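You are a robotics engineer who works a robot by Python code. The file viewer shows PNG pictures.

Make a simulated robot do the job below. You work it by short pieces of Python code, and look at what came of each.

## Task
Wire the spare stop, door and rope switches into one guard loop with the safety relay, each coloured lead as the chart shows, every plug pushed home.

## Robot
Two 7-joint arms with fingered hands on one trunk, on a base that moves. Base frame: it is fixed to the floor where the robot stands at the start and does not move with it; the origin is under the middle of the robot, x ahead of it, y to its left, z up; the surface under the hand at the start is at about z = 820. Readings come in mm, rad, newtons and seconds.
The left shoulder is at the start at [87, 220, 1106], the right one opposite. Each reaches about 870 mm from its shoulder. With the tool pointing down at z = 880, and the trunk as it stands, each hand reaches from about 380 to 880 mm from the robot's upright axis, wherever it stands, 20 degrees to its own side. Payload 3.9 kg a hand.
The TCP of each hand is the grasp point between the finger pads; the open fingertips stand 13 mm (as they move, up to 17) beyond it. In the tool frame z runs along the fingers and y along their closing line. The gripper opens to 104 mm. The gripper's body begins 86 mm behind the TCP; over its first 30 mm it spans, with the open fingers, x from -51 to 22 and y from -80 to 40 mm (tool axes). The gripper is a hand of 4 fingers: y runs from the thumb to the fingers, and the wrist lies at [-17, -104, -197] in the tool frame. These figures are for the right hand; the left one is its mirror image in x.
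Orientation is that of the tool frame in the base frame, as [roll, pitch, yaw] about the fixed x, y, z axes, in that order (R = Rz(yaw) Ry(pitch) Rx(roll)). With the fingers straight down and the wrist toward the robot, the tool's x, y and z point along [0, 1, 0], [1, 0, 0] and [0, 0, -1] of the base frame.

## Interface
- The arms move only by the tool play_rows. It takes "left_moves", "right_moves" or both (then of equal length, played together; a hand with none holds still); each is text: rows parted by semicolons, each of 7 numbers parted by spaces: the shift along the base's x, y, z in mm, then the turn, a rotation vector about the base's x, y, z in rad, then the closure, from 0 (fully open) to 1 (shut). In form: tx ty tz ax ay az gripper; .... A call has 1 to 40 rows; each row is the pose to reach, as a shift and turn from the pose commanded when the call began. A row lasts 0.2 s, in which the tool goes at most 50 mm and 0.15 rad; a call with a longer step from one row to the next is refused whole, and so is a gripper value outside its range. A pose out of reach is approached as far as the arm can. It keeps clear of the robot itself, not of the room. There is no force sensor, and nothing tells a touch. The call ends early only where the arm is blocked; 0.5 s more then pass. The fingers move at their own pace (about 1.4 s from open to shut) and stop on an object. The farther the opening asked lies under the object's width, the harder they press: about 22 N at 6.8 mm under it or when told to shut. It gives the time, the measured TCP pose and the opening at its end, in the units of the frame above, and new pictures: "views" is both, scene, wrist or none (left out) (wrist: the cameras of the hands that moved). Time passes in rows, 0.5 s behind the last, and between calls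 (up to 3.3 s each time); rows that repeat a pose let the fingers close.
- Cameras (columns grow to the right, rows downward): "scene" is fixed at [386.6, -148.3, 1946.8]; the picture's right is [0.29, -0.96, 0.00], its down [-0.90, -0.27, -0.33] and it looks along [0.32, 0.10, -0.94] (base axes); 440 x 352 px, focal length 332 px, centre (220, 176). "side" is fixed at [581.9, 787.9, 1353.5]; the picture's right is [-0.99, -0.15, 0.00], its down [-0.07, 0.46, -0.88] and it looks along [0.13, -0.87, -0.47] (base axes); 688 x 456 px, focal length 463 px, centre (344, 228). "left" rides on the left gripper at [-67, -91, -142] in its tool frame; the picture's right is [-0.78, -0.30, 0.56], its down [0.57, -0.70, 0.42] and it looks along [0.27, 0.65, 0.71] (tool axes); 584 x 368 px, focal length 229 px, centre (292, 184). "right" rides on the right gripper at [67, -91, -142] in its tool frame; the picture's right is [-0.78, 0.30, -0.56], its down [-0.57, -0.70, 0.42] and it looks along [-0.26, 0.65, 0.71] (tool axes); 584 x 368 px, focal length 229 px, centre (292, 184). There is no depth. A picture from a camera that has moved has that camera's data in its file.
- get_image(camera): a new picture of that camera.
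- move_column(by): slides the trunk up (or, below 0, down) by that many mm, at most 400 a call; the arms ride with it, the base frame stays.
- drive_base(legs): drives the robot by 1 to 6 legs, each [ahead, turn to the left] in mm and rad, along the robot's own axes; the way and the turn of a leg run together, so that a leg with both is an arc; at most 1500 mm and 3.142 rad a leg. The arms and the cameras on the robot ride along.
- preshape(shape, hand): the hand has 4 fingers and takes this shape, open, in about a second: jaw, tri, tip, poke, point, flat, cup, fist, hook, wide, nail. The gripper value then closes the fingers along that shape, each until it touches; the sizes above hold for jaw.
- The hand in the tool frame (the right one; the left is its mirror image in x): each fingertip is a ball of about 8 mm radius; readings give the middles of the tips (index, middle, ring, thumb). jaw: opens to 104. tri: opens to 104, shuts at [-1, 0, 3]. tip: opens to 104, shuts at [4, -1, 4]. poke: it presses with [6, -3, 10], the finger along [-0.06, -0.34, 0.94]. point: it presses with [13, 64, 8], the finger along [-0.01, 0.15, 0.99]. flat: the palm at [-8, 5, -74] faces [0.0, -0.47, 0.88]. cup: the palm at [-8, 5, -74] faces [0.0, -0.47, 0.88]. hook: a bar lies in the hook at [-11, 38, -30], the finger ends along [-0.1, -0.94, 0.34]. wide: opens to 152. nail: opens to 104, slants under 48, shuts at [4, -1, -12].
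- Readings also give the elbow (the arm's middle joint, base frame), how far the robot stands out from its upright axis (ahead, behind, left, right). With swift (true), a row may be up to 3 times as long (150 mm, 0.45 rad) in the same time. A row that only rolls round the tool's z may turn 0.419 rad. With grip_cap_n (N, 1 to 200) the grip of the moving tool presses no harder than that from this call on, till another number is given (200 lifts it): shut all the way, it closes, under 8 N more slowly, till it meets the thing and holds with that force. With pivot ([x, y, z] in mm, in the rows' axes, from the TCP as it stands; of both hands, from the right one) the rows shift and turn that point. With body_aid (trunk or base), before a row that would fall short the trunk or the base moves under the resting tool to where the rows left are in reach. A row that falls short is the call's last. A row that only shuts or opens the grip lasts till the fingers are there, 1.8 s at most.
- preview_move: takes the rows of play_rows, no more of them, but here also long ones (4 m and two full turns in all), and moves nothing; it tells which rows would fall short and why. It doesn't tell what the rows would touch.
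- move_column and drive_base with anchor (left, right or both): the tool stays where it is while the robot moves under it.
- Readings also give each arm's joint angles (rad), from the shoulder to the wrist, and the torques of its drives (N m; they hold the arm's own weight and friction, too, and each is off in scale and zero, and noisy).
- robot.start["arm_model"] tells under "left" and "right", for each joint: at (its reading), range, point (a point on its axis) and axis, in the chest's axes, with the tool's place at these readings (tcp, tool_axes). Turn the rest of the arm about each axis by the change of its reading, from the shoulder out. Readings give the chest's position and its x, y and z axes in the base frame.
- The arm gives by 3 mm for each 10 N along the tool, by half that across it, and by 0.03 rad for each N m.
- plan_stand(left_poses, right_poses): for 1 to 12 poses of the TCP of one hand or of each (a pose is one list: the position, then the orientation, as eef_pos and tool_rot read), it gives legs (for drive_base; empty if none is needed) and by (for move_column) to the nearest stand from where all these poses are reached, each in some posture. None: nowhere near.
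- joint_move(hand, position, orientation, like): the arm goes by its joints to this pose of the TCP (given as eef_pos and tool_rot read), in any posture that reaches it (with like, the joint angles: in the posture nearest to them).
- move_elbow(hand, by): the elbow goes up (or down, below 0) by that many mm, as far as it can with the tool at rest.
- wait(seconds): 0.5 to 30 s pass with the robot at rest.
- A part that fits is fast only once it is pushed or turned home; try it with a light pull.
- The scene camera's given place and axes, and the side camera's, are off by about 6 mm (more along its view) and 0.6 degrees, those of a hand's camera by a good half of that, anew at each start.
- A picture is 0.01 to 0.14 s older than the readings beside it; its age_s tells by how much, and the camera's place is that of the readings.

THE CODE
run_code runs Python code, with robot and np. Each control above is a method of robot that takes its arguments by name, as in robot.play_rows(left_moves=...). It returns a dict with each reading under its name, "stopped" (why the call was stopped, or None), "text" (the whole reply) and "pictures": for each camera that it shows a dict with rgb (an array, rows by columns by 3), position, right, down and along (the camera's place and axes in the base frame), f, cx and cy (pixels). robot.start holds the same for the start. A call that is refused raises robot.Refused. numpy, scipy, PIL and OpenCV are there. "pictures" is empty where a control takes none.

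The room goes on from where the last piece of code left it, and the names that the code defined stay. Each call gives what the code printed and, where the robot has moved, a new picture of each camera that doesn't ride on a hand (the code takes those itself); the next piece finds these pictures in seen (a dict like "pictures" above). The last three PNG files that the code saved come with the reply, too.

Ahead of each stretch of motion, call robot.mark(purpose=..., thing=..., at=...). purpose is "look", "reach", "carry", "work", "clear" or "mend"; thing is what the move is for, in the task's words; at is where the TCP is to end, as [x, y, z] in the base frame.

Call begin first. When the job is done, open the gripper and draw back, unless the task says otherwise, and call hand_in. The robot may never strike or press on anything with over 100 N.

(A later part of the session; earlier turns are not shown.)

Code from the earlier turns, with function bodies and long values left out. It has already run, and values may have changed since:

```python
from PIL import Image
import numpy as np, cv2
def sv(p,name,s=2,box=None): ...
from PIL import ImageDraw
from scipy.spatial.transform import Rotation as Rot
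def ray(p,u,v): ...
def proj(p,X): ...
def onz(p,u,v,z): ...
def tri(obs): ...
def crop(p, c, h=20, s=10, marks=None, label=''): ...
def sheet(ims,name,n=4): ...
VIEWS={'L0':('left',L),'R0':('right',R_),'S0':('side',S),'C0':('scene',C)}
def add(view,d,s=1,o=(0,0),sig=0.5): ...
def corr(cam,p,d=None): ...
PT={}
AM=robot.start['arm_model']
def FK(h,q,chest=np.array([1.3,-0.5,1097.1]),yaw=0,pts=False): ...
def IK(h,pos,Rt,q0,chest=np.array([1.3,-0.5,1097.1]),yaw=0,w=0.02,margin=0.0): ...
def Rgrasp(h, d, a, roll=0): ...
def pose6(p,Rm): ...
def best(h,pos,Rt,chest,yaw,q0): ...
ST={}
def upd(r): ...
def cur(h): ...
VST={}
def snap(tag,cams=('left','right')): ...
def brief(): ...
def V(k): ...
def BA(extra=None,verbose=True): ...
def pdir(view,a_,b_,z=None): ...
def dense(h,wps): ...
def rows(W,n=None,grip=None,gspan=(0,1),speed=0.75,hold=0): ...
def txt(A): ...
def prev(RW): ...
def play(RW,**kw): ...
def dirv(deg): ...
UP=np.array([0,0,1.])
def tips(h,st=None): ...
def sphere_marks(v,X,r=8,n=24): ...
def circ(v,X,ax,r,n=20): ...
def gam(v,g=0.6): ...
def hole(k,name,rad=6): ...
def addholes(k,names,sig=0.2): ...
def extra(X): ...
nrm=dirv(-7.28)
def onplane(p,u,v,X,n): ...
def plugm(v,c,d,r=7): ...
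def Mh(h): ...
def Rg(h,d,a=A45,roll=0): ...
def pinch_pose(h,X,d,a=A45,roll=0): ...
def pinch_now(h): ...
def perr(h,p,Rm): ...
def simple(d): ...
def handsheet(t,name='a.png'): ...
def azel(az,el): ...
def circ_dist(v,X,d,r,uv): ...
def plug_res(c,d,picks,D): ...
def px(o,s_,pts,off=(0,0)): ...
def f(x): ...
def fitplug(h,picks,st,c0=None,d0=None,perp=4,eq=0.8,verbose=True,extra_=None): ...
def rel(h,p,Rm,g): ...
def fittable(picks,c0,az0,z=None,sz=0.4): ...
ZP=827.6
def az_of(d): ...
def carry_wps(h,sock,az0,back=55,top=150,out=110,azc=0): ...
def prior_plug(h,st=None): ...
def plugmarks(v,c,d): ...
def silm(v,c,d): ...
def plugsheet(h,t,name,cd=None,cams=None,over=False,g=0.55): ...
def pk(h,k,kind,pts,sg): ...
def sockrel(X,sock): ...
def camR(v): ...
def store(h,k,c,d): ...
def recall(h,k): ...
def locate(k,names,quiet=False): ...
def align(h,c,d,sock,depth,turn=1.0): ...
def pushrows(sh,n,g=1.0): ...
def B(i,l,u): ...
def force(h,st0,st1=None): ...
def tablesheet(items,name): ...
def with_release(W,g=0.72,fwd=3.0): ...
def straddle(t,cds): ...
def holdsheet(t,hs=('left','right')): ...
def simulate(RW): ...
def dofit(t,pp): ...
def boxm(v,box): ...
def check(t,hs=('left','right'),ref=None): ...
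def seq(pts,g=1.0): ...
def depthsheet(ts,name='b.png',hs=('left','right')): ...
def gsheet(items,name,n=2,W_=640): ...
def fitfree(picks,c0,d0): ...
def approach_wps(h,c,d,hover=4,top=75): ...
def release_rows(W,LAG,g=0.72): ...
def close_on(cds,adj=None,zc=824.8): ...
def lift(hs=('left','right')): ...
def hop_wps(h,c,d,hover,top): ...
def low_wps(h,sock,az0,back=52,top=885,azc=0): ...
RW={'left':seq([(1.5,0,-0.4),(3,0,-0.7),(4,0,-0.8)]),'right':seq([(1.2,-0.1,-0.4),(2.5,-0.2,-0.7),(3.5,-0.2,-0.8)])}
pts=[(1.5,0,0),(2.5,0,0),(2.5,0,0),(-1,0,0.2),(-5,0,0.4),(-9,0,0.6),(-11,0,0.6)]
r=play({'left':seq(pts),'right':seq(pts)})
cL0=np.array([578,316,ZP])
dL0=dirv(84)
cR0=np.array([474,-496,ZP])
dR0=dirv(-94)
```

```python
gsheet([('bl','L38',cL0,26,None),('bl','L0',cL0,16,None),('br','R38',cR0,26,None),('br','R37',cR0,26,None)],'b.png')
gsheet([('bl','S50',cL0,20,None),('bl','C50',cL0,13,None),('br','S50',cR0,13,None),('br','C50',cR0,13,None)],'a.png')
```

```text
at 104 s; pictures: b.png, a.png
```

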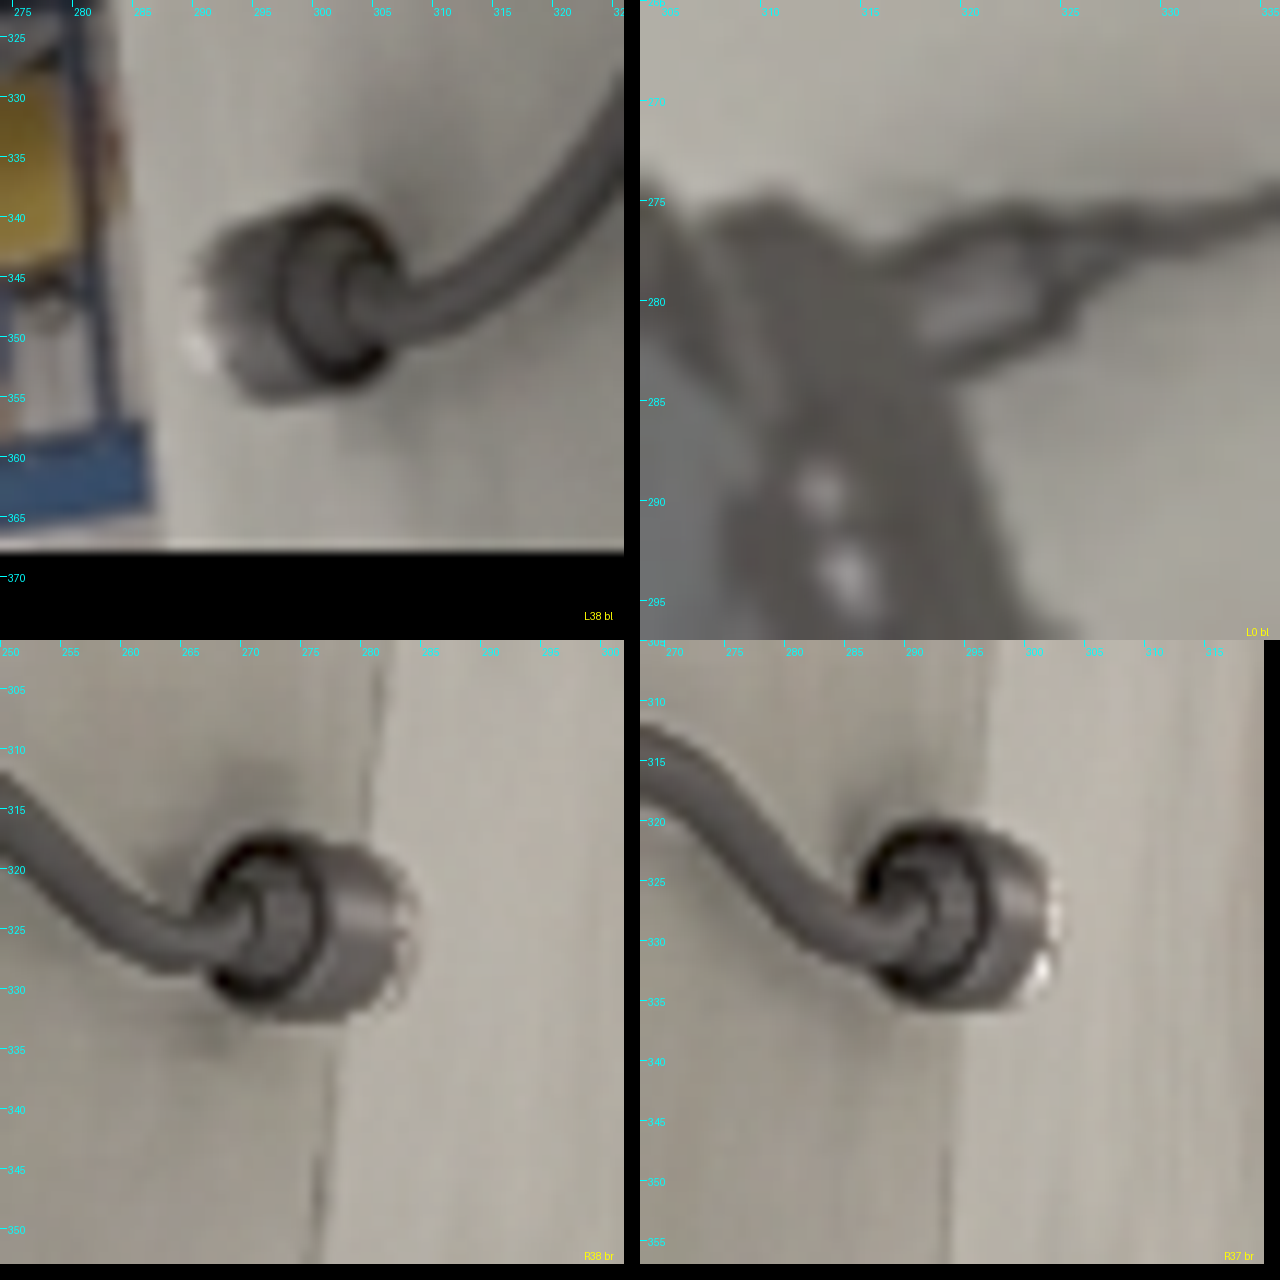

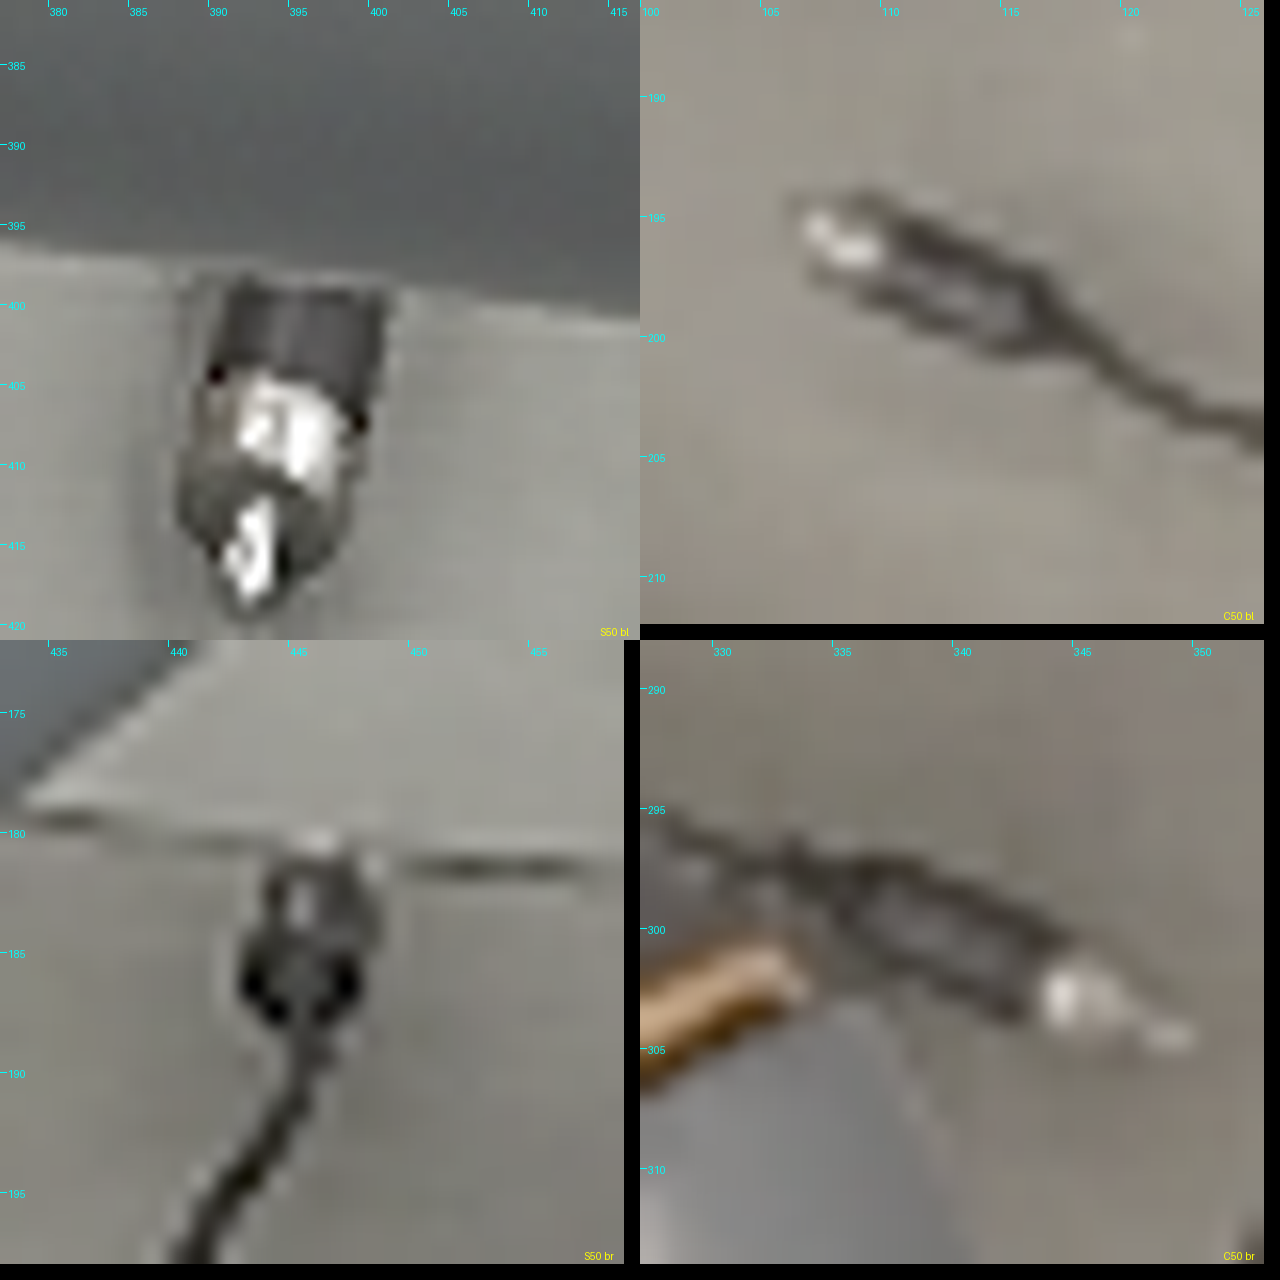

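```python
pbl=[pk('bl','S50','sil',[(222,300),(200,380),(180,470),(392,310),(375,410),(355,500)],0.4),pk('bl','S50','stip',[(248,600)],0.7),pk('bl','S50','col',[(270,368),(330,385)],0.6),
     pk('bl','C50','sil',[(900,205),(1000,248),(880,320),(970,355)],0.4),pk('bl','C50',0,[(965,283)],0.7),
     pk('bl','L38','sil',[(290,203),(240,222),(290,402),(340,392)],0.6),pk('bl','L38',-13,[(335,292)],0.8),
     pk('bl','L0','sil',[(920,240),(980,212),(960,375),(1030,350)],0.6)]
cbl,dbl=fittable(pbl,cL0,84)
pbr=[pk('br','S50','sil',[(262,900),(243,970),(380,910),(368,990)],0.4),pk('br','S50',-13,[(303,982)],0.6),
     pk('br','C50','sil',[(950,868),(1040,912),(900,985),(990,1025)],0.4),pk('br','C50',0,[(950,935)],0.7),pk('br','C50','stip',[(1185,1040)],0.7),
     pk('br','R38','sil',[(300,835),(355,845),(290,1018),(335,1022)],0.6),pk('br','R38',-13,[(265,918)],0.8),
     pk('br','R37','sil',[(950,820),(1000,835),(940,1010),(985,1012)],0.6),pk('br','R37',-13,[(925,908)],0.8)]
cbr,dbr=fittable(pbr,cR0,-94)
W={'left':approach_wps('left',cbl,dbl),'right':approach_wps('right',cbr,dbr)}
R1,R2=release_rows(W,{'left':2.5,'right':2.5})
prev(R2);simulate(R2);print(ST['chest position'],ST['robot x, y, heading'])
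for h in W: print(h,[w[0].round() for w in W[h]])
```

```text
c [579.1  315.69 827.74] az 83.6 cost 3.1 [-0.3  0.3  0.3  0.3  0.6  0.3 -0.4  0.1 -0.1  0.3  0.7  0.7  0.5  0.2  0.2  0.8  0.   0.3 -0.4 -0.6  0.6 -0.2 -1.1 -0.9 -0.6 -0.4  0.4]
c [ 476.07 -496.92  827.32] az -97.2 cost 8.1 [-1.6 -1.4  1.2  1.7 -0.9 -0.1 -0.3 -0.6  1.6  1.6 -0.  -0.5 -0.1 -0.5 -0.5  0.1 -0.5 -0.3  0.9  0.5  0.4  0.5 -1.1 -0.8 -0.1  1.  -0.7]
22 rows: every row is in reach
left fingertips at the last pose, as now bent (base frame): [[588.0, 310.0, 831.0], [567.0, 280.0, 885.0], [562.0, 288.0, 904.0], [564.0, 314.0, 835.0]]
right fingertips at the last pose, as now bent (base frame): [[486.0, -493.0, 831.0], [472.0, -459.0, 885.0], [464.0, -465.0, 904.0], [463.0, -492.0, 835.0]]
left elbow min z 1050.0 at [ 353.  433. 1050.] end [ 341.  472. 1120.] q end [ 0.72  1.26 -1.6   2.25 -0.1  -1.73  1.4 ] err 0.0
right elbow min z 1075.0 at [ 333. -458. 1075.] end [  85. -469. 1076.] q end [-0.64  1.1  -0.26  2.22 -0.44 -1.33  1.  ] err 0.0
wrists min dist 496.0
[130.4, -0.2, 1188.6] [128.1, -2.9, -0.005]
left [array([794., 215., 900.]), array([692., 259., 943.]), array([592., 305., 889.]), array([578., 311., 838.])]
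right [array([ 751., -167.,  898.]), array([ 623., -313.,  941.]), array([ 494., -473.,  889.]), array([ 476., -493.,  838.])]
at 104 s; pictures: scene, side
```

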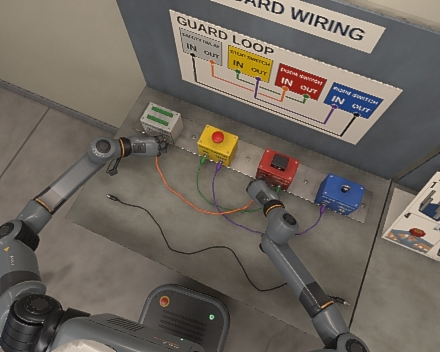

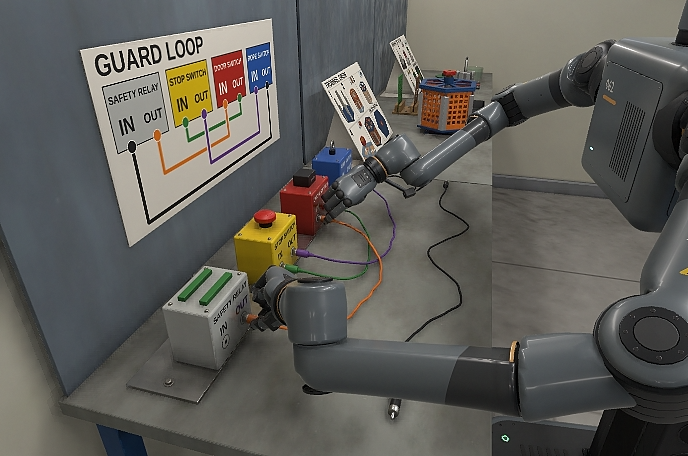

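```python
robot.mark(purpose='clear',thing='orange plugs: let go',at=[float(x) for x in cur('left')[0]])
r=play(R1);print(r['stopped'])
robot.mark(purpose='reach',thing='black lead plugs',at=[float(x) for x in W['left'][-1][0]])
r=play(R2);print(r['stopped'])
snap(51,('left','right','side','scene'))
for h in W: print(h,perr(h,*W[h][-1]),tips(h))
straddle(51,{'left':(cbl,dbl),'right':(cbr,dbr)})
```

```text
None
None
left (array([ 0.18, -0.53, -1.33]), array([-4.7,  0.4, -4.3])) (array([600.05, 308.04, 831.27]), array([555.81, 311.65, 830.74]))
right (array([-0.67,  1.79,  0.67]), array([ 1.9, -0.7,  6.4])) (array([ 497.74, -493.47,  833.27]), array([ 453.49, -487.41,  831.79]))
at 111 s; pictures: scene, side, a.png
```

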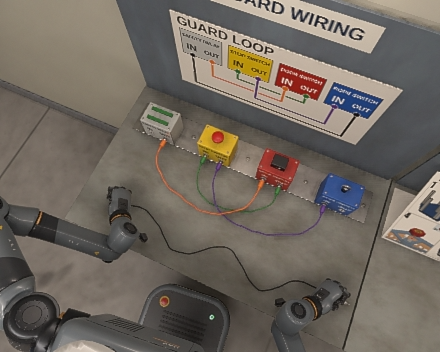

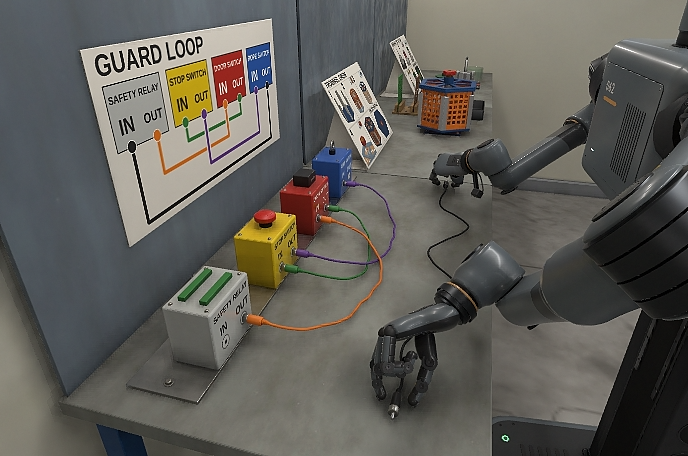

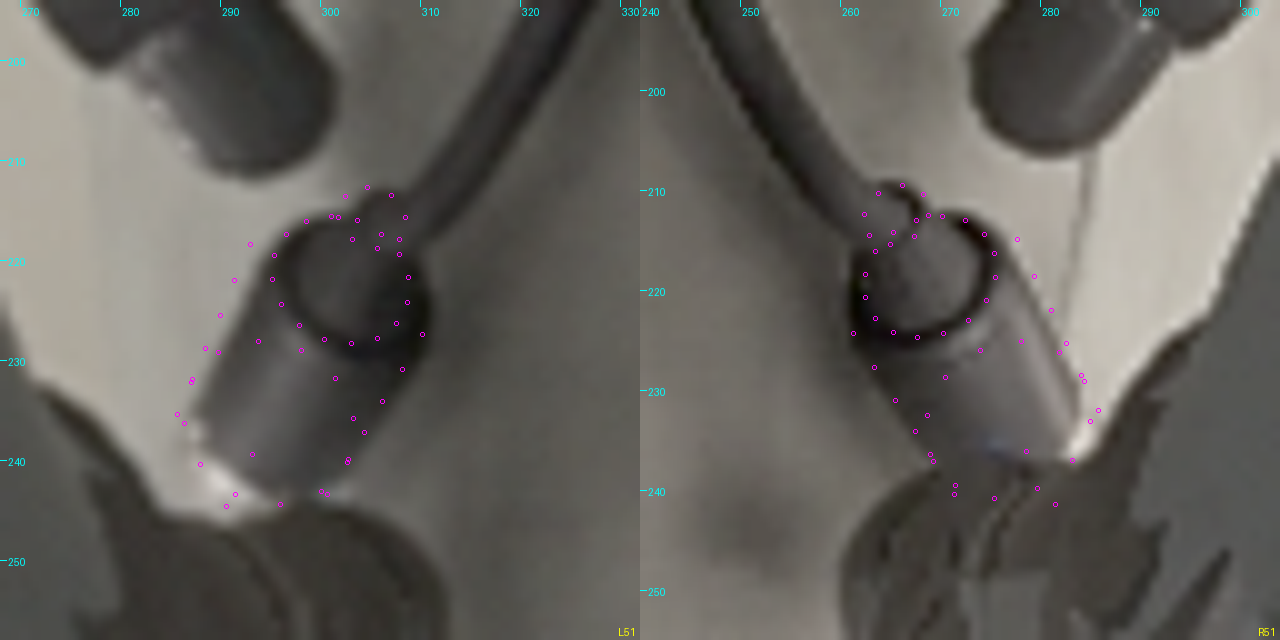

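```python
pbl2=pbl+[pk('left','L51','sil',[(255,272),(225,335),(195,400),(420,370),(385,420),(355,465)],0.5),pk('left','L51','ring',[(285,290),(310,330),(360,350),(410,325)],0.5)]
pbr2=pbr+[pk('right','R51','sil',[(1010,245),(1045,310),(1078,385),(860,355),(890,410),(920,460)],0.5),pk('right','R51','ring',[(990,265),(965,320),(920,340),(870,320)],0.5)]
cbl,dbl=fittable(pbl2,cbl,84);cbr,dbr=fittable(pbr2,cbr,-97)
robot.mark(purpose='reach',thing='black lead plugs: pinch',at=[float(x) for x in cbl])
close_on({'left':(cbl,dbl),'right':(cbr,dbr)},None,825.3)
snap(52,('left','right','side'));holdsheet(52)
print(force('left',VST['L51']),force('right',VST['L51']))
```

```text
c [578.86 315.5  826.95] az 82.6 cost 6.9 [ 0.2  0.6  0.2 -0.3  0.4  0.4 -0.8  0.4  0.3  0.8  0.7  0.9  0.5 -0.1  0.3  1.   0.6  0.3 -0.4 -1.1  1.7  0.3 -0.7 -0.5 -0.9 -0.8 -0.8 -0.6 -0.6
  0.9  0.3  0.1  0.2  0.2  0.4 -0.1 -1.6]
c [ 475.97 -497.4   826.68] az -97.3 cost 9.6 [-1.5 -1.3  1.1  1.6 -0.9  0.1 -0.2 -0.5  1.6  1.5  0.1 -0.4  0.  -0.3 -0.3  0.4 -0.5 -0.4  0.3  0.5  0.6  0.8 -1.  -0.9 -0.8  0.9 -0.4  0.3 -0.2
 -0.2  0.6  0.9 -0.  -0.1  0.  -0.3 -2.3]
left [-0.49  0.36 -5.97  0.   -0.   -0.01  0.8 ]
right [ 0.58 -2.27 -7.97 -0.    0.   -0.01  0.8 ]
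left tips [594.11 310.84 829.94] [567.68 314.96 832.65] dist 26.9 gap 16.6
right tips [ 496.41 -495.7   829.94] [ 467.17 -491.87  832.4 ] dist 29.6 gap 20.4
[-3.4 -1.  -7.5] [-3.4 -1.2 -6.4]
at 112 s; pictures: scene, side, a.png
```

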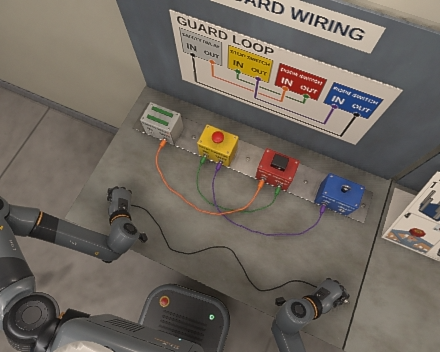

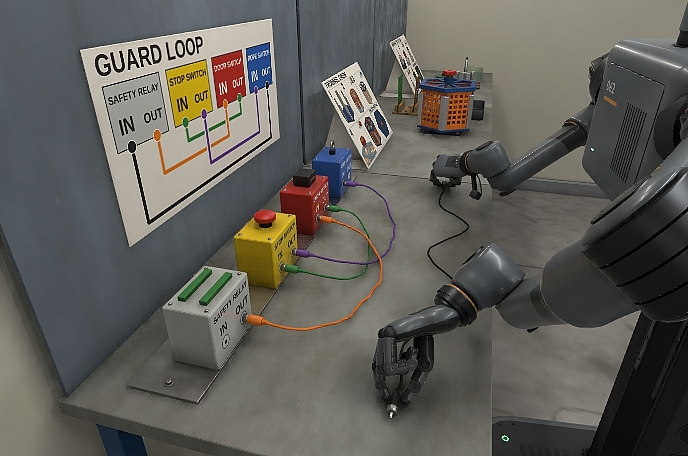

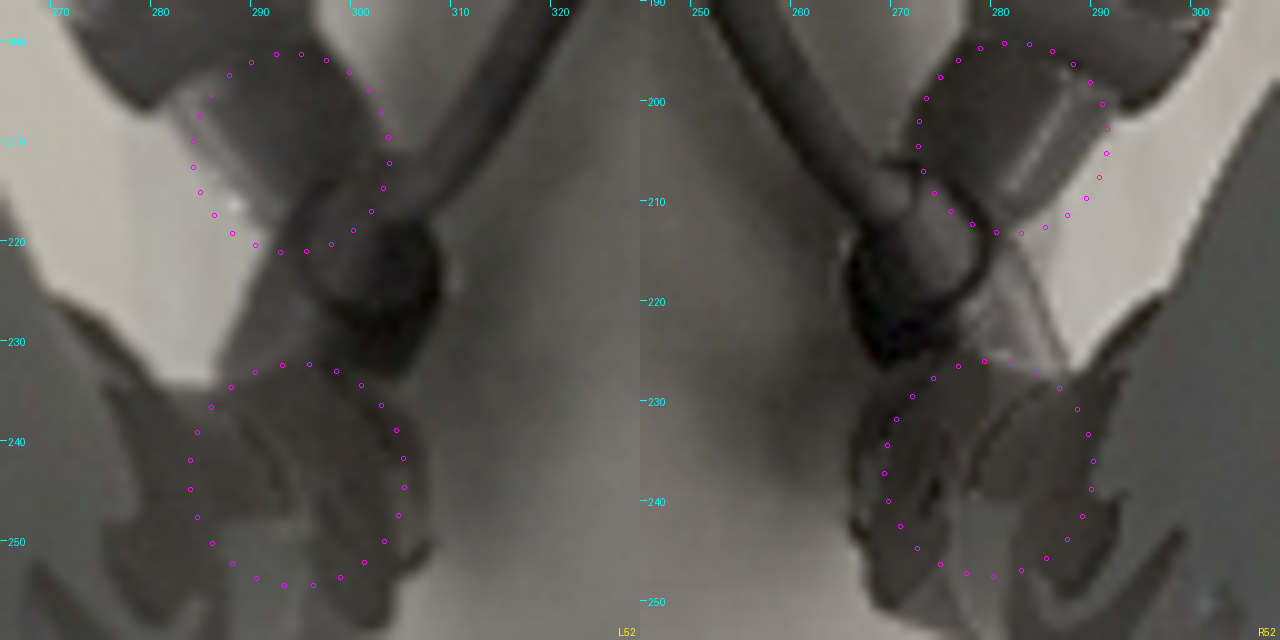

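```python
robot.mark(purpose='carry',thing='black lead plugs: lift',at=[float(x) for x in cur('left')[0]+25*UP])
lift()
snap(53,('left','right','side'));holdsheet(53)
TS={'left':'relIN','right':'ropeOUT'}
W={'left':low_wps('left','relIN',az_of(dbl),back=52,top=885,azc=1),'right':low_wps('right','ropeOUT',az_of(dbr),back=52,top=885,azc=-2)}
for h in W: print(h,[w[0].round() for w in W[h]])
RW=rows(W,speed=0.6);prev(RW);simulate(RW)
v=V('C51');pts=[(132,207),(141,218),(150,236),(165,250),(180,253),(195,250),(210,246),(225,250),(240,265),(255,285),(265,290),(285,285),(305,286),(333,298)]
Q=np.array([onz(v,u,w_,823) if onz.__code__.co_argcount==4 else onz(v,(u,w_),823) for u,w_ in pts]);Q=np.vstack([cbl-22*dbl,Q]);print(Q.round(),np.linalg.norm(np.diff(Q,axis=0),axis=1).sum())
```

```text
left tips [591.87 310.   849.52] [564.45 314.75 852.42] dist 28.0 gap 13.8
right tips [ 491.64 -494.75  849.67] [ 464.79 -491.66  853.22] dist 27.3 gap 14.5
left [array([652., 295., 890.]), array([775., 278., 879.]), array([793., 276., 867.])]
right [array([ 556., -467.,  891.]), array([ 684., -437.,  879.]), array([ 701., -439.,  867.])]
23 rows: every row is in reach
left fingertips at the last pose, as now bent (base frame): [[791.0, 261.0, 862.0], [764.0, 287.0, 912.0], [772.0, 293.0, 930.0], [794.0, 289.0, 863.0]]
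right fingertips at the last pose, as now bent (base frame): [[701.0, -425.0, 860.0], [668.0, -444.0, 910.0], [675.0, -453.0, 927.0], [697.0, -452.0, 861.0]]
left elbow min z 1190.0 at [ 381.  461. 1190.] end [ 449.  387. 1266.] q end [ 1.69  1.03 -2.57  1.28 -1.95 -0.79  3.  ] err 5.2
right elbow min z 1074.0 at [ 209. -491. 1074.] end [ 209. -491. 1074.] q end [-0.08  1.2  -0.27  1.42 -0.59  0.63  0.7 ] err 0.0
wrists min dist 528.0
[[ 576.  294.  827.]
 [ 569.  244.  823.]
 [ 542.  200.  823.]
 [ 493.  148.  823.]
 [ 464.   83.  823.]
 [ 469.   32.  823.]
 [ 492.  -12.  823.]
 [ 519.  -56.  823.]
 [ 521. -108.  823.]
 [ 489. -168.  823.]
 [ 443. -231.  823.]
 [ 437. -266.  823.]
 [ 470. -323.  823.]
 [ 486. -385.  823.]
 [ 476. -477.  823.]] 852.9095348484432
at 114 s; pictures: scene, side, a.png
```

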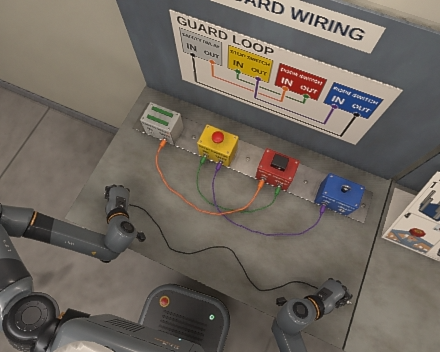

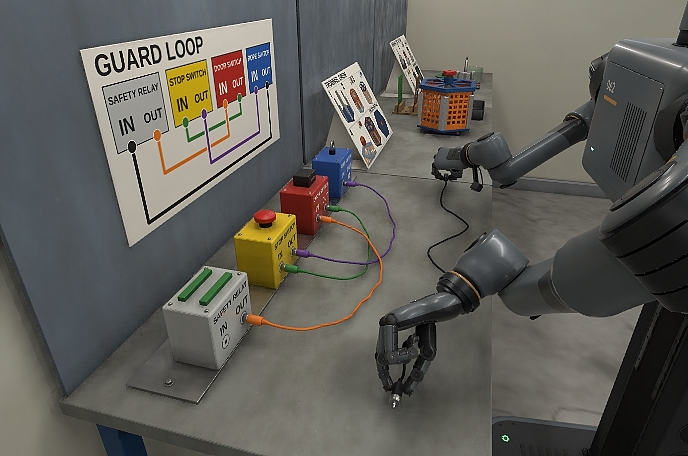

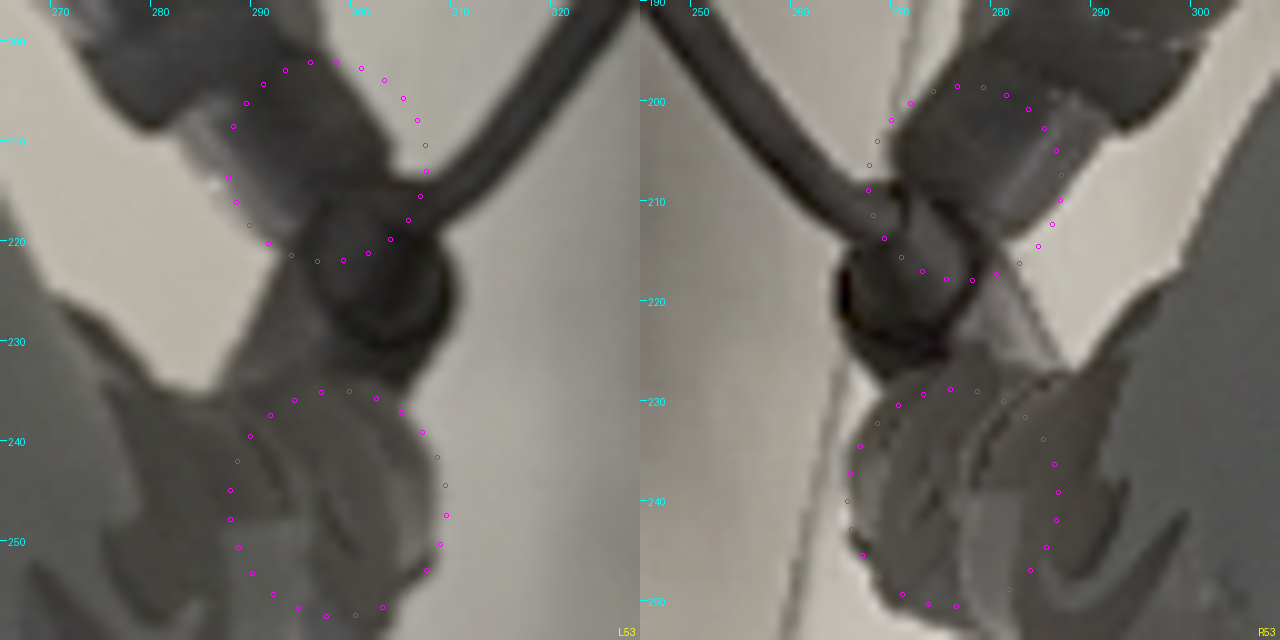

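```python
print(AM['left']['range'])
r=robot.preview_move(left_moves=txt(RW['left']));print({k:v for k,v in r.items() if k!='pictures'})
ch=np.array(ST['chest position']);yw=ST['robot x, y, heading'][2]
def selfmotion(h,p,Rm,seeds):
    for q0 in seeds:
        q,ep,er=IK(h,p,Rm,np.array(q0,float),ch,yw,w=0.02);print(q.round(2),round(ep,1),round(er,3),FK(h,q,ch,yw,True)[2][3].round())
selfmotion('left',*W['left'][-1],[[0.43,0.98,-0.67,1.36,-0.9,0.55,0.93],[0.8,1.0,-1.2,1.3,-0.5,0.1,0.8],[1.1,1.1,-1.7,1.3,-0.2,-0.3,0.9],[1.4,1.1,-2.1,1.3,-1,-0.5,2]])
# path with my IK
p0,R0=cur('left');q=np.array(ST['left_joint angles'])
for a in RW['left']:
    q,ep,er=IK('left',p0+a[:3],Rot.from_rotvec(a[3:6]).as_matrix()@R0,q,ch,yw);print(q.round(2),FK('left',q,ch,yw,True)[2][3].round())
```

```text
[[-1.15192, 2.96706], [-0.40143, 2.56563], [-2.56563, 2.56563], [0.03491, 2.51327], [-2.86234, 2.86234], [-2.00713, 2.00713], [-3.00197, 3.00197]]
{'stopped': None, 'text': 'every row is in reach\nleft fingertips at the last pose, as now bent (base frame): [[791.0, 261.0, 862.0], [764.0, 287.0, 912.0], [772.0, 293.0, 930.0], [794.0, 289.0, 863.0]]', 'every row is in reach': '', 'left fingertips at the last pose, as now bent (base frame)': [[791.0, 261.0, 862.0], [764.0, 287.0, 912.0], [772.0, 293.0, 930.0], [794.0, 289.0, 863.0]]}
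[ 0.41  1.   -0.6   1.25 -0.82  0.69  0.83] 0.0 0.0 [ 325.  447. 1046.]
[ 0.58  1.18 -1.01  1.34 -0.31  0.54  0.56] 0.0 0.0 [ 338.  467. 1099.]
[ 0.73  1.26 -1.26  1.41  0.01  0.48  0.35] 0.0 0.0 [ 349.  471. 1129.]
[ 1.69  1.03 -2.57  1.28 -1.95 -0.79  3.  ] 5.2 0.071 [ 449.  387. 1266.]
[ 1.18  1.3  -2.06  2.33  0.05 -1.7   1.59] [ 381.  461. 1190.]
[ 1.19  1.31 -2.07  2.34  0.03 -1.68  1.58] [ 378.  462. 1193.]
[ 1.2   1.34 -2.08  2.35 -0.02 -1.65  1.56] [ 374.  466. 1197.]
[ 1.21  1.37 -2.1   2.36 -0.08 -1.59  1.54] [ 367.  470. 1203.]
[ 1.22  1.41 -2.12  2.36 -0.15 -1.51  1.51] [ 357.  475. 1210.]
[ 1.23  1.46 -2.14  2.36 -0.23 -1.41  1.48] [ 346.  480. 1217.]
[ 1.24  1.51 -2.15  2.35 -0.31 -1.3   1.46] [ 335.  485. 1225.]
[ 1.26  1.55 -2.16  2.33 -0.38 -1.19  1.44] [ 325.  488. 1231.]
[ 1.27  1.59 -2.16  2.31 -0.46 -1.07  1.44] [ 316.  491. 1236.]
[ 1.28  1.62 -2.16  2.27 -0.53 -0.95  1.46] [ 309.  493. 1241.]
[ 1.29  1.64 -2.15  2.22 -0.61 -0.82  1.49] [ 304.  494. 1244.]
[ 1.29  1.65 -2.12  2.16 -0.71 -0.7   1.55] [ 302.  494. 1246.]
[ 1.29  1.65 -2.09  2.08 -0.83 -0.58  1.64] [ 303.  494. 1246.]
[ 1.28  1.64 -2.04  2.   -1.01 -0.46  1.8 ] [ 307.  493. 1245.]
[ 1.29  1.61 -1.98  1.9  -1.28 -0.35  2.06] [ 314.  490. 1244.]
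[ 1.4   1.56 -2.03  1.8  -1.65 -0.3   2.45] [ 332.  482. 1251.]
[ 1.55  1.47 -2.17  1.7  -1.93 -0.34  2.78] [ 357.  467. 1264.]
[ 1.64  1.37 -2.27  1.6  -2.09 -0.43  2.98] [ 381.  450. 1272.]
[ 1.79  1.17 -2.57  1.46 -1.95 -0.65  3.  ] [ 422.  409. 1291.]
[ 1.76  1.12 -2.57  1.4  -1.95 -0.7   3.  ] [ 433.  401. 1283.]
[ 1.73  1.07 -2.57  1.33 -1.95 -0.75  3.  ] [ 442.  394. 1275.]
[ 1.7   1.04 -2.57  1.29 -1.95 -0.78  3.  ] [ 447.  389. 1268.]
[ 1.69  1.03 -2.57  1.28 -1.95 -0.79  3.  ] [ 449.  387. 1266.]
at 114 s; pictures: scene, side
```

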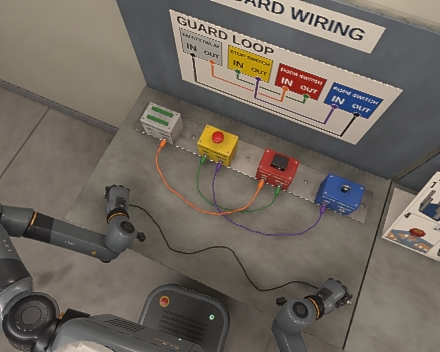

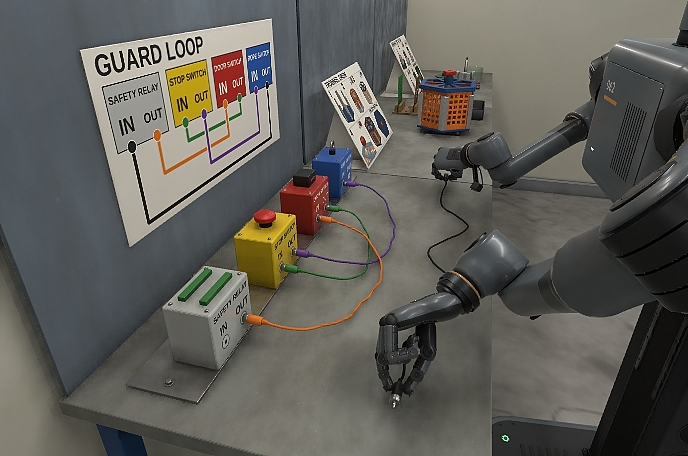

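```python
for rv in([0,0,0],[0,0,.08],[0,0,-.08],[0,.08,0],[0,-.08,0]):
    RR={}
    for h,A in RW.items():
        e=A[-1].copy();e[:3]+=40*nrm;e[3:6]=(Rot.from_rotvec(rv)*Rot.from_rotvec(e[3:6])).as_rotvec();RR[h]=np.vstack([A,e])
    r=robot.preview_move(**{h+'_moves':txt(A) for h,A in RR.items()});print(rv,r['text'].split('\n')[0])
```

```text
[0, 0, 0] every row is in reach
[0, 0, 0.08] every row is in reach
[0, 0, -0.08] every row is in reach
[0, 0.08, 0] every row is in reach
[0, -0.08, 0] every row is in reach
at 114 s; pictures: scene, side
```

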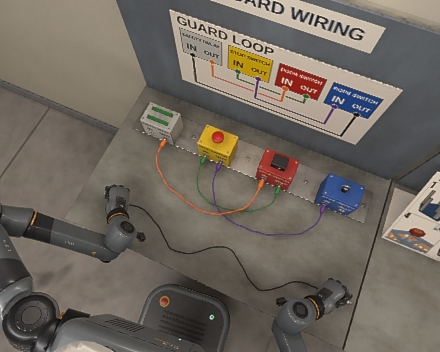

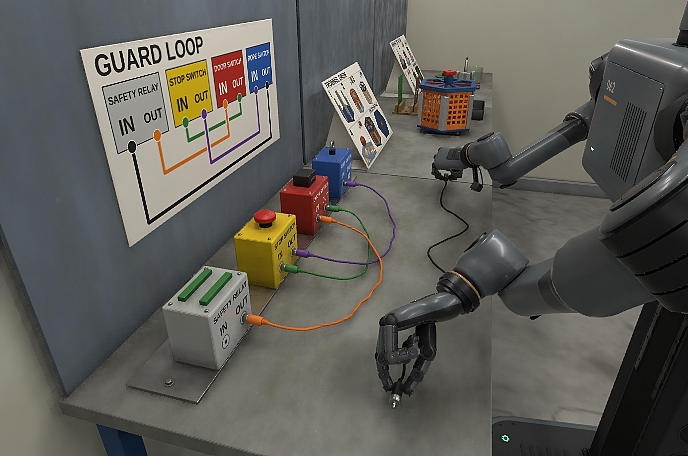

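```python
robot.mark(purpose='carry',thing='black lead plugs to relay IN and rope OUT',at=[float(x) for x in W['left'][-1][0]])
r=play(RW,grip_cap_n=8);print(r['stopped'])
snap(54,('left','right','side','scene'));holdsheet(54)
for h in W: print(h,perr(h,*W[h][-1]),ST[h+'_joint angles'])
plugsheet('left',54,'b.png');plugsheet('right',54,'c.png')
```

```text
None
left tips [789.14 259.89 861.36] [792.71 286.69 861.68] dist 27.0 gap 11.3
right tips [ 700.78 -425.31  859.96] [ 697.93 -451.88  860.81] dist 26.7 gap 11.9
left (array([-0.79, -0.81, -0.47]), array([-3.7,  1.5, -3.8])) [0.476, 1.091, -0.784, 1.285, -0.588, 0.618, 0.716]
right (array([-1.72, -0.61, -1.51]), array([0.7, 0.5, 0.1])) [-0.087, 1.175, -0.237, 1.412, -0.635, 0.642, 0.712]
at 121 s; pictures: scene, side, a.png, b.png, c.png
```

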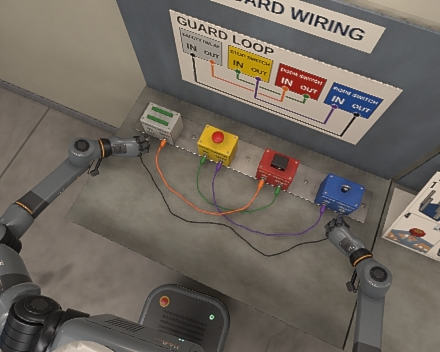

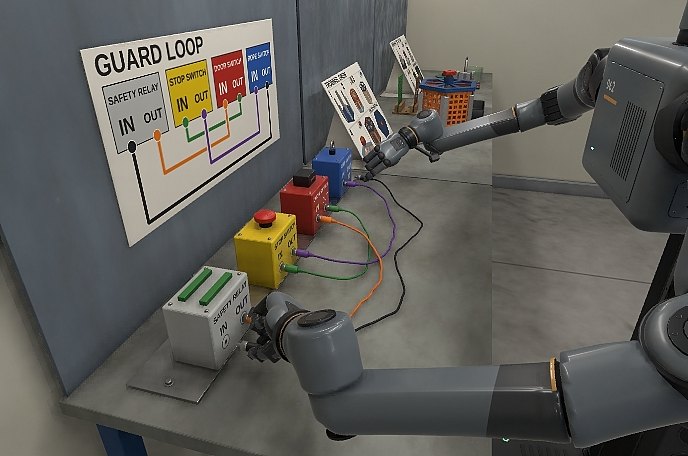

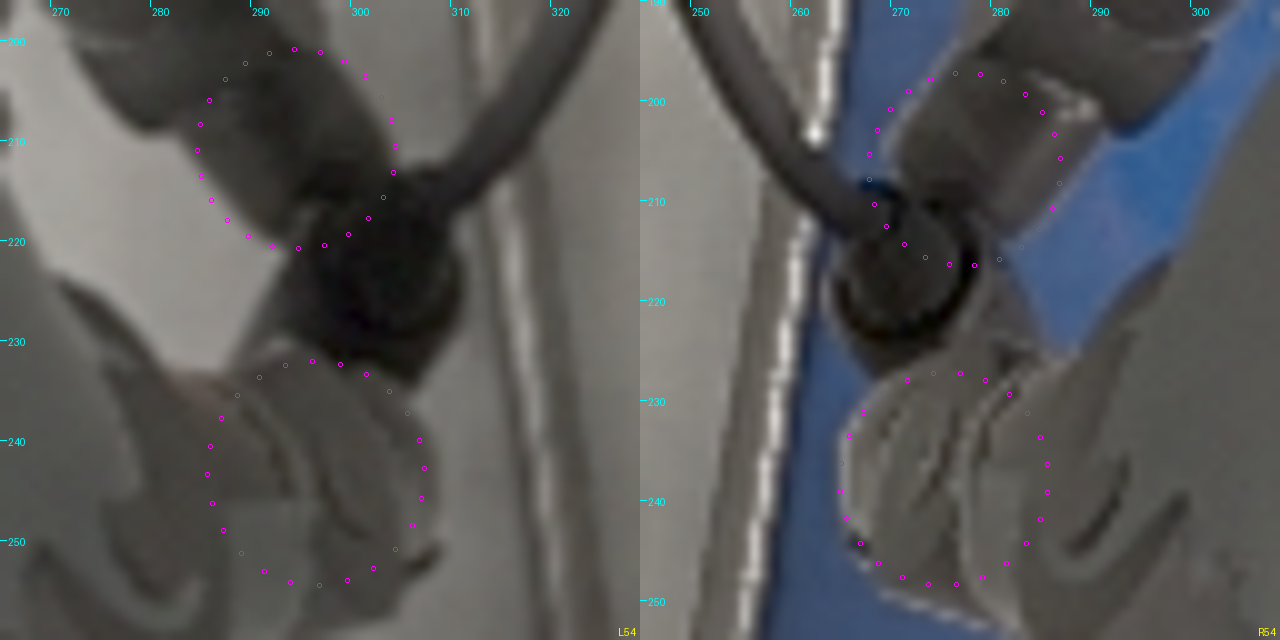

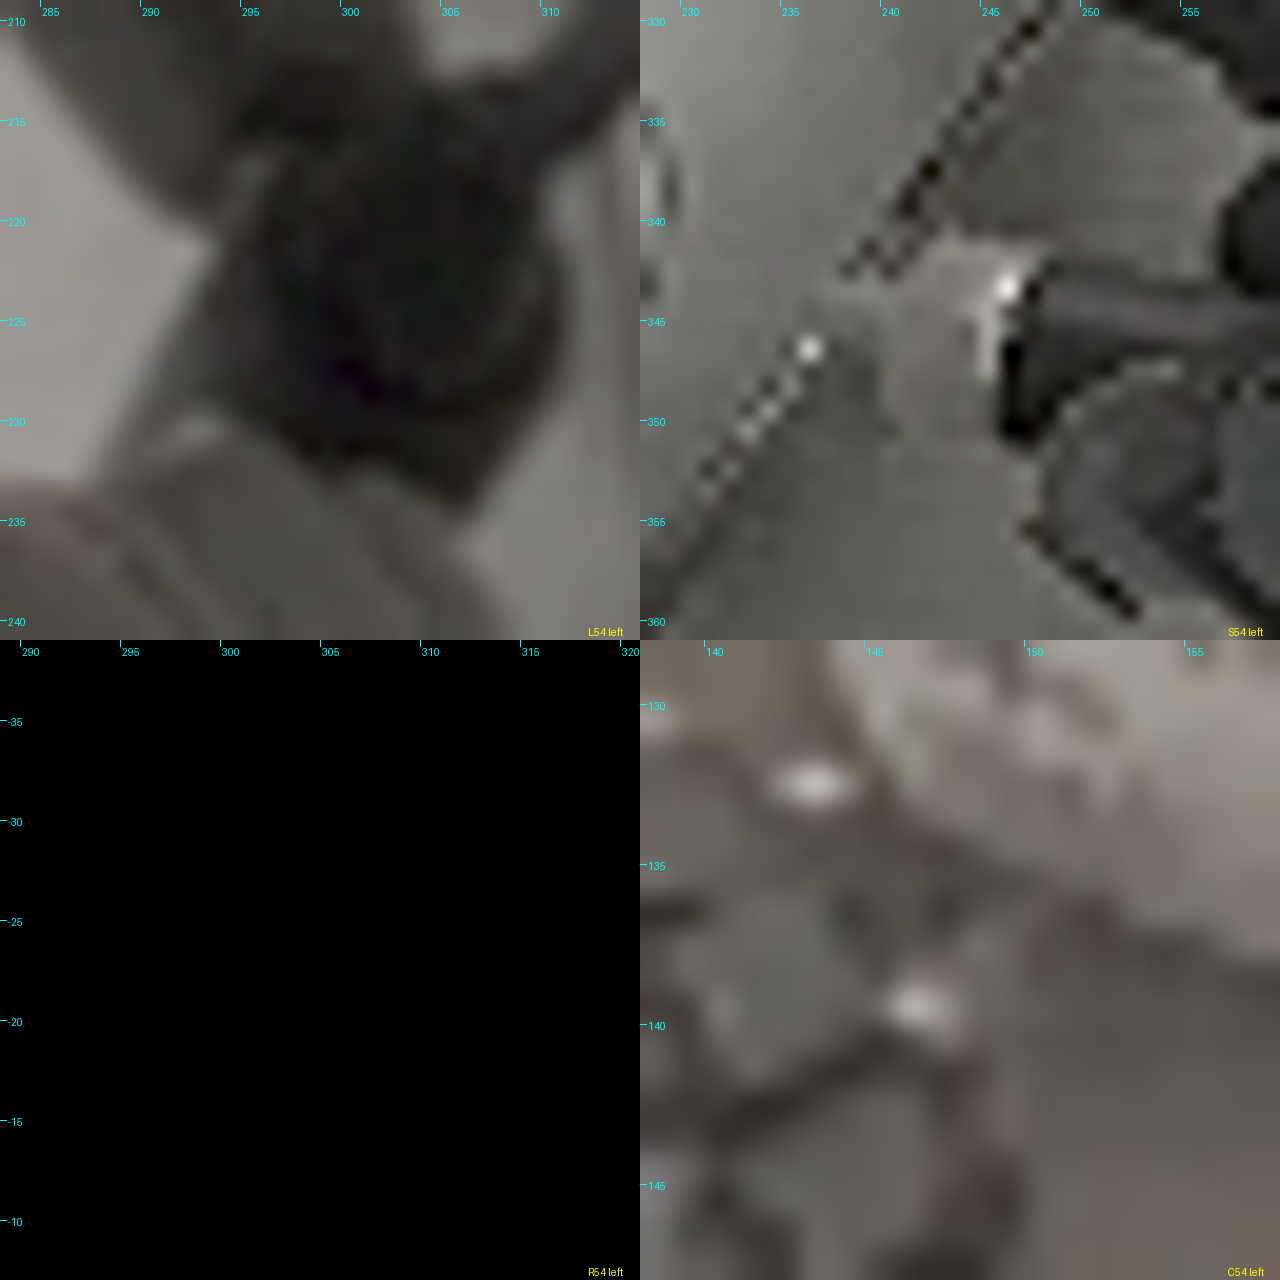

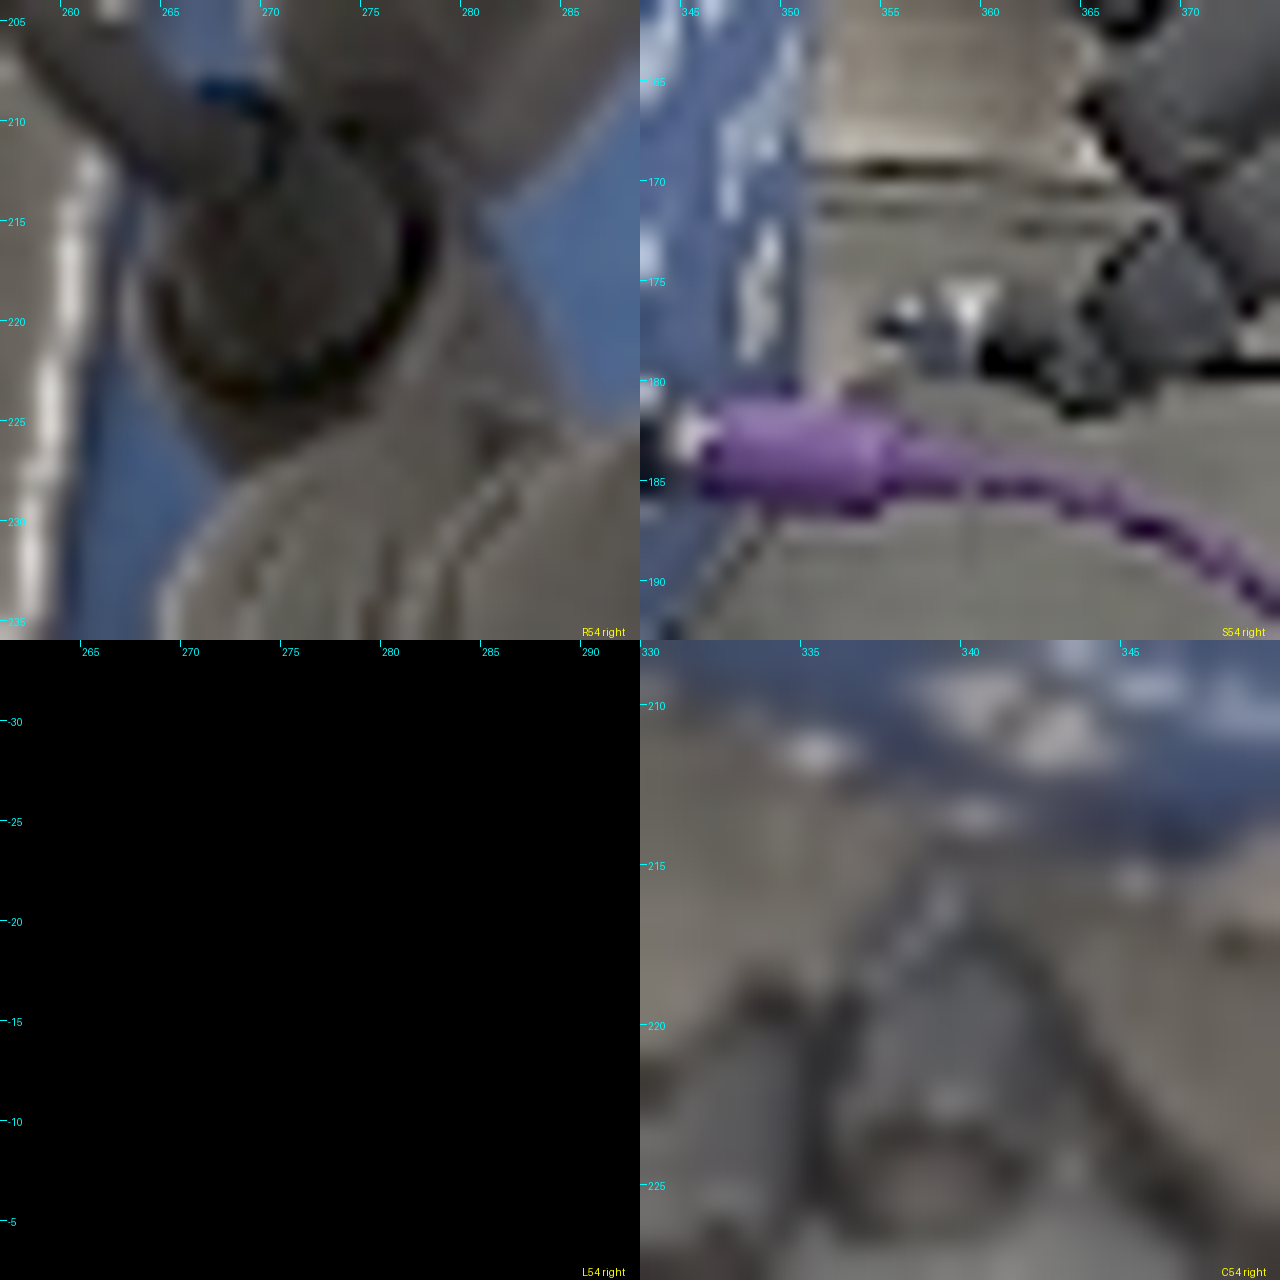

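```python
ims=[]
for k in('L54','R54'):
    v=V(k);im=Image.fromarray(gam(v,.7)['rgb']).resize((1168,736),Image.LANCZOS);dr=ImageDraw.Draw(im)
    for n,X in PT.items():
        if (X-v['position'])@v['along']>0:
            u=proj(v,X)*2;dr.ellipse([u[0]-3,u[1]-3,u[0]+3,u[1]+3],outline='magenta');dr.text((u[0]+8,u[1]+8),n,fill='yellow')
    ims.append(im)
sheet(ims,'a.png',1)
print(list(PT))
```

```text
['blackL', 'blackR', 'cBL', 'cBR', 'cTL', 'cTR', 'c_doorIN', 'c_doorOUT', 'c_relIN', 'c_relOUT', 'c_ropeIN', 'c_ropeOUT', 'c_stopIN', 'c_stopOUT', 'doBL', 'doBR', 'doFL', 'doFR', 'doorIN', 'doorOUT', 'grR', 'greenL', 'greenR', 'kL', 'kR', 'orL', 'orR', 'orangeL', 'p1', 'p2', 'p3', 'puL', 'puR', 'purpleL', 'purpleR', 'relBL', 'relBR', 'relFL', 'relFR', 'relIN', 'relOUT', 'roBL', 'roFL', 'roFR', 'ropeIN', 'ropeOUT', 'stBL', 'stBR', 'stFL', 'stFR', 'stopIN', 'stopOUT', 'orangeR', 'L2i', 'L2t', 'R2i', 'R2t']
at 121 s; pictures: a.png
```

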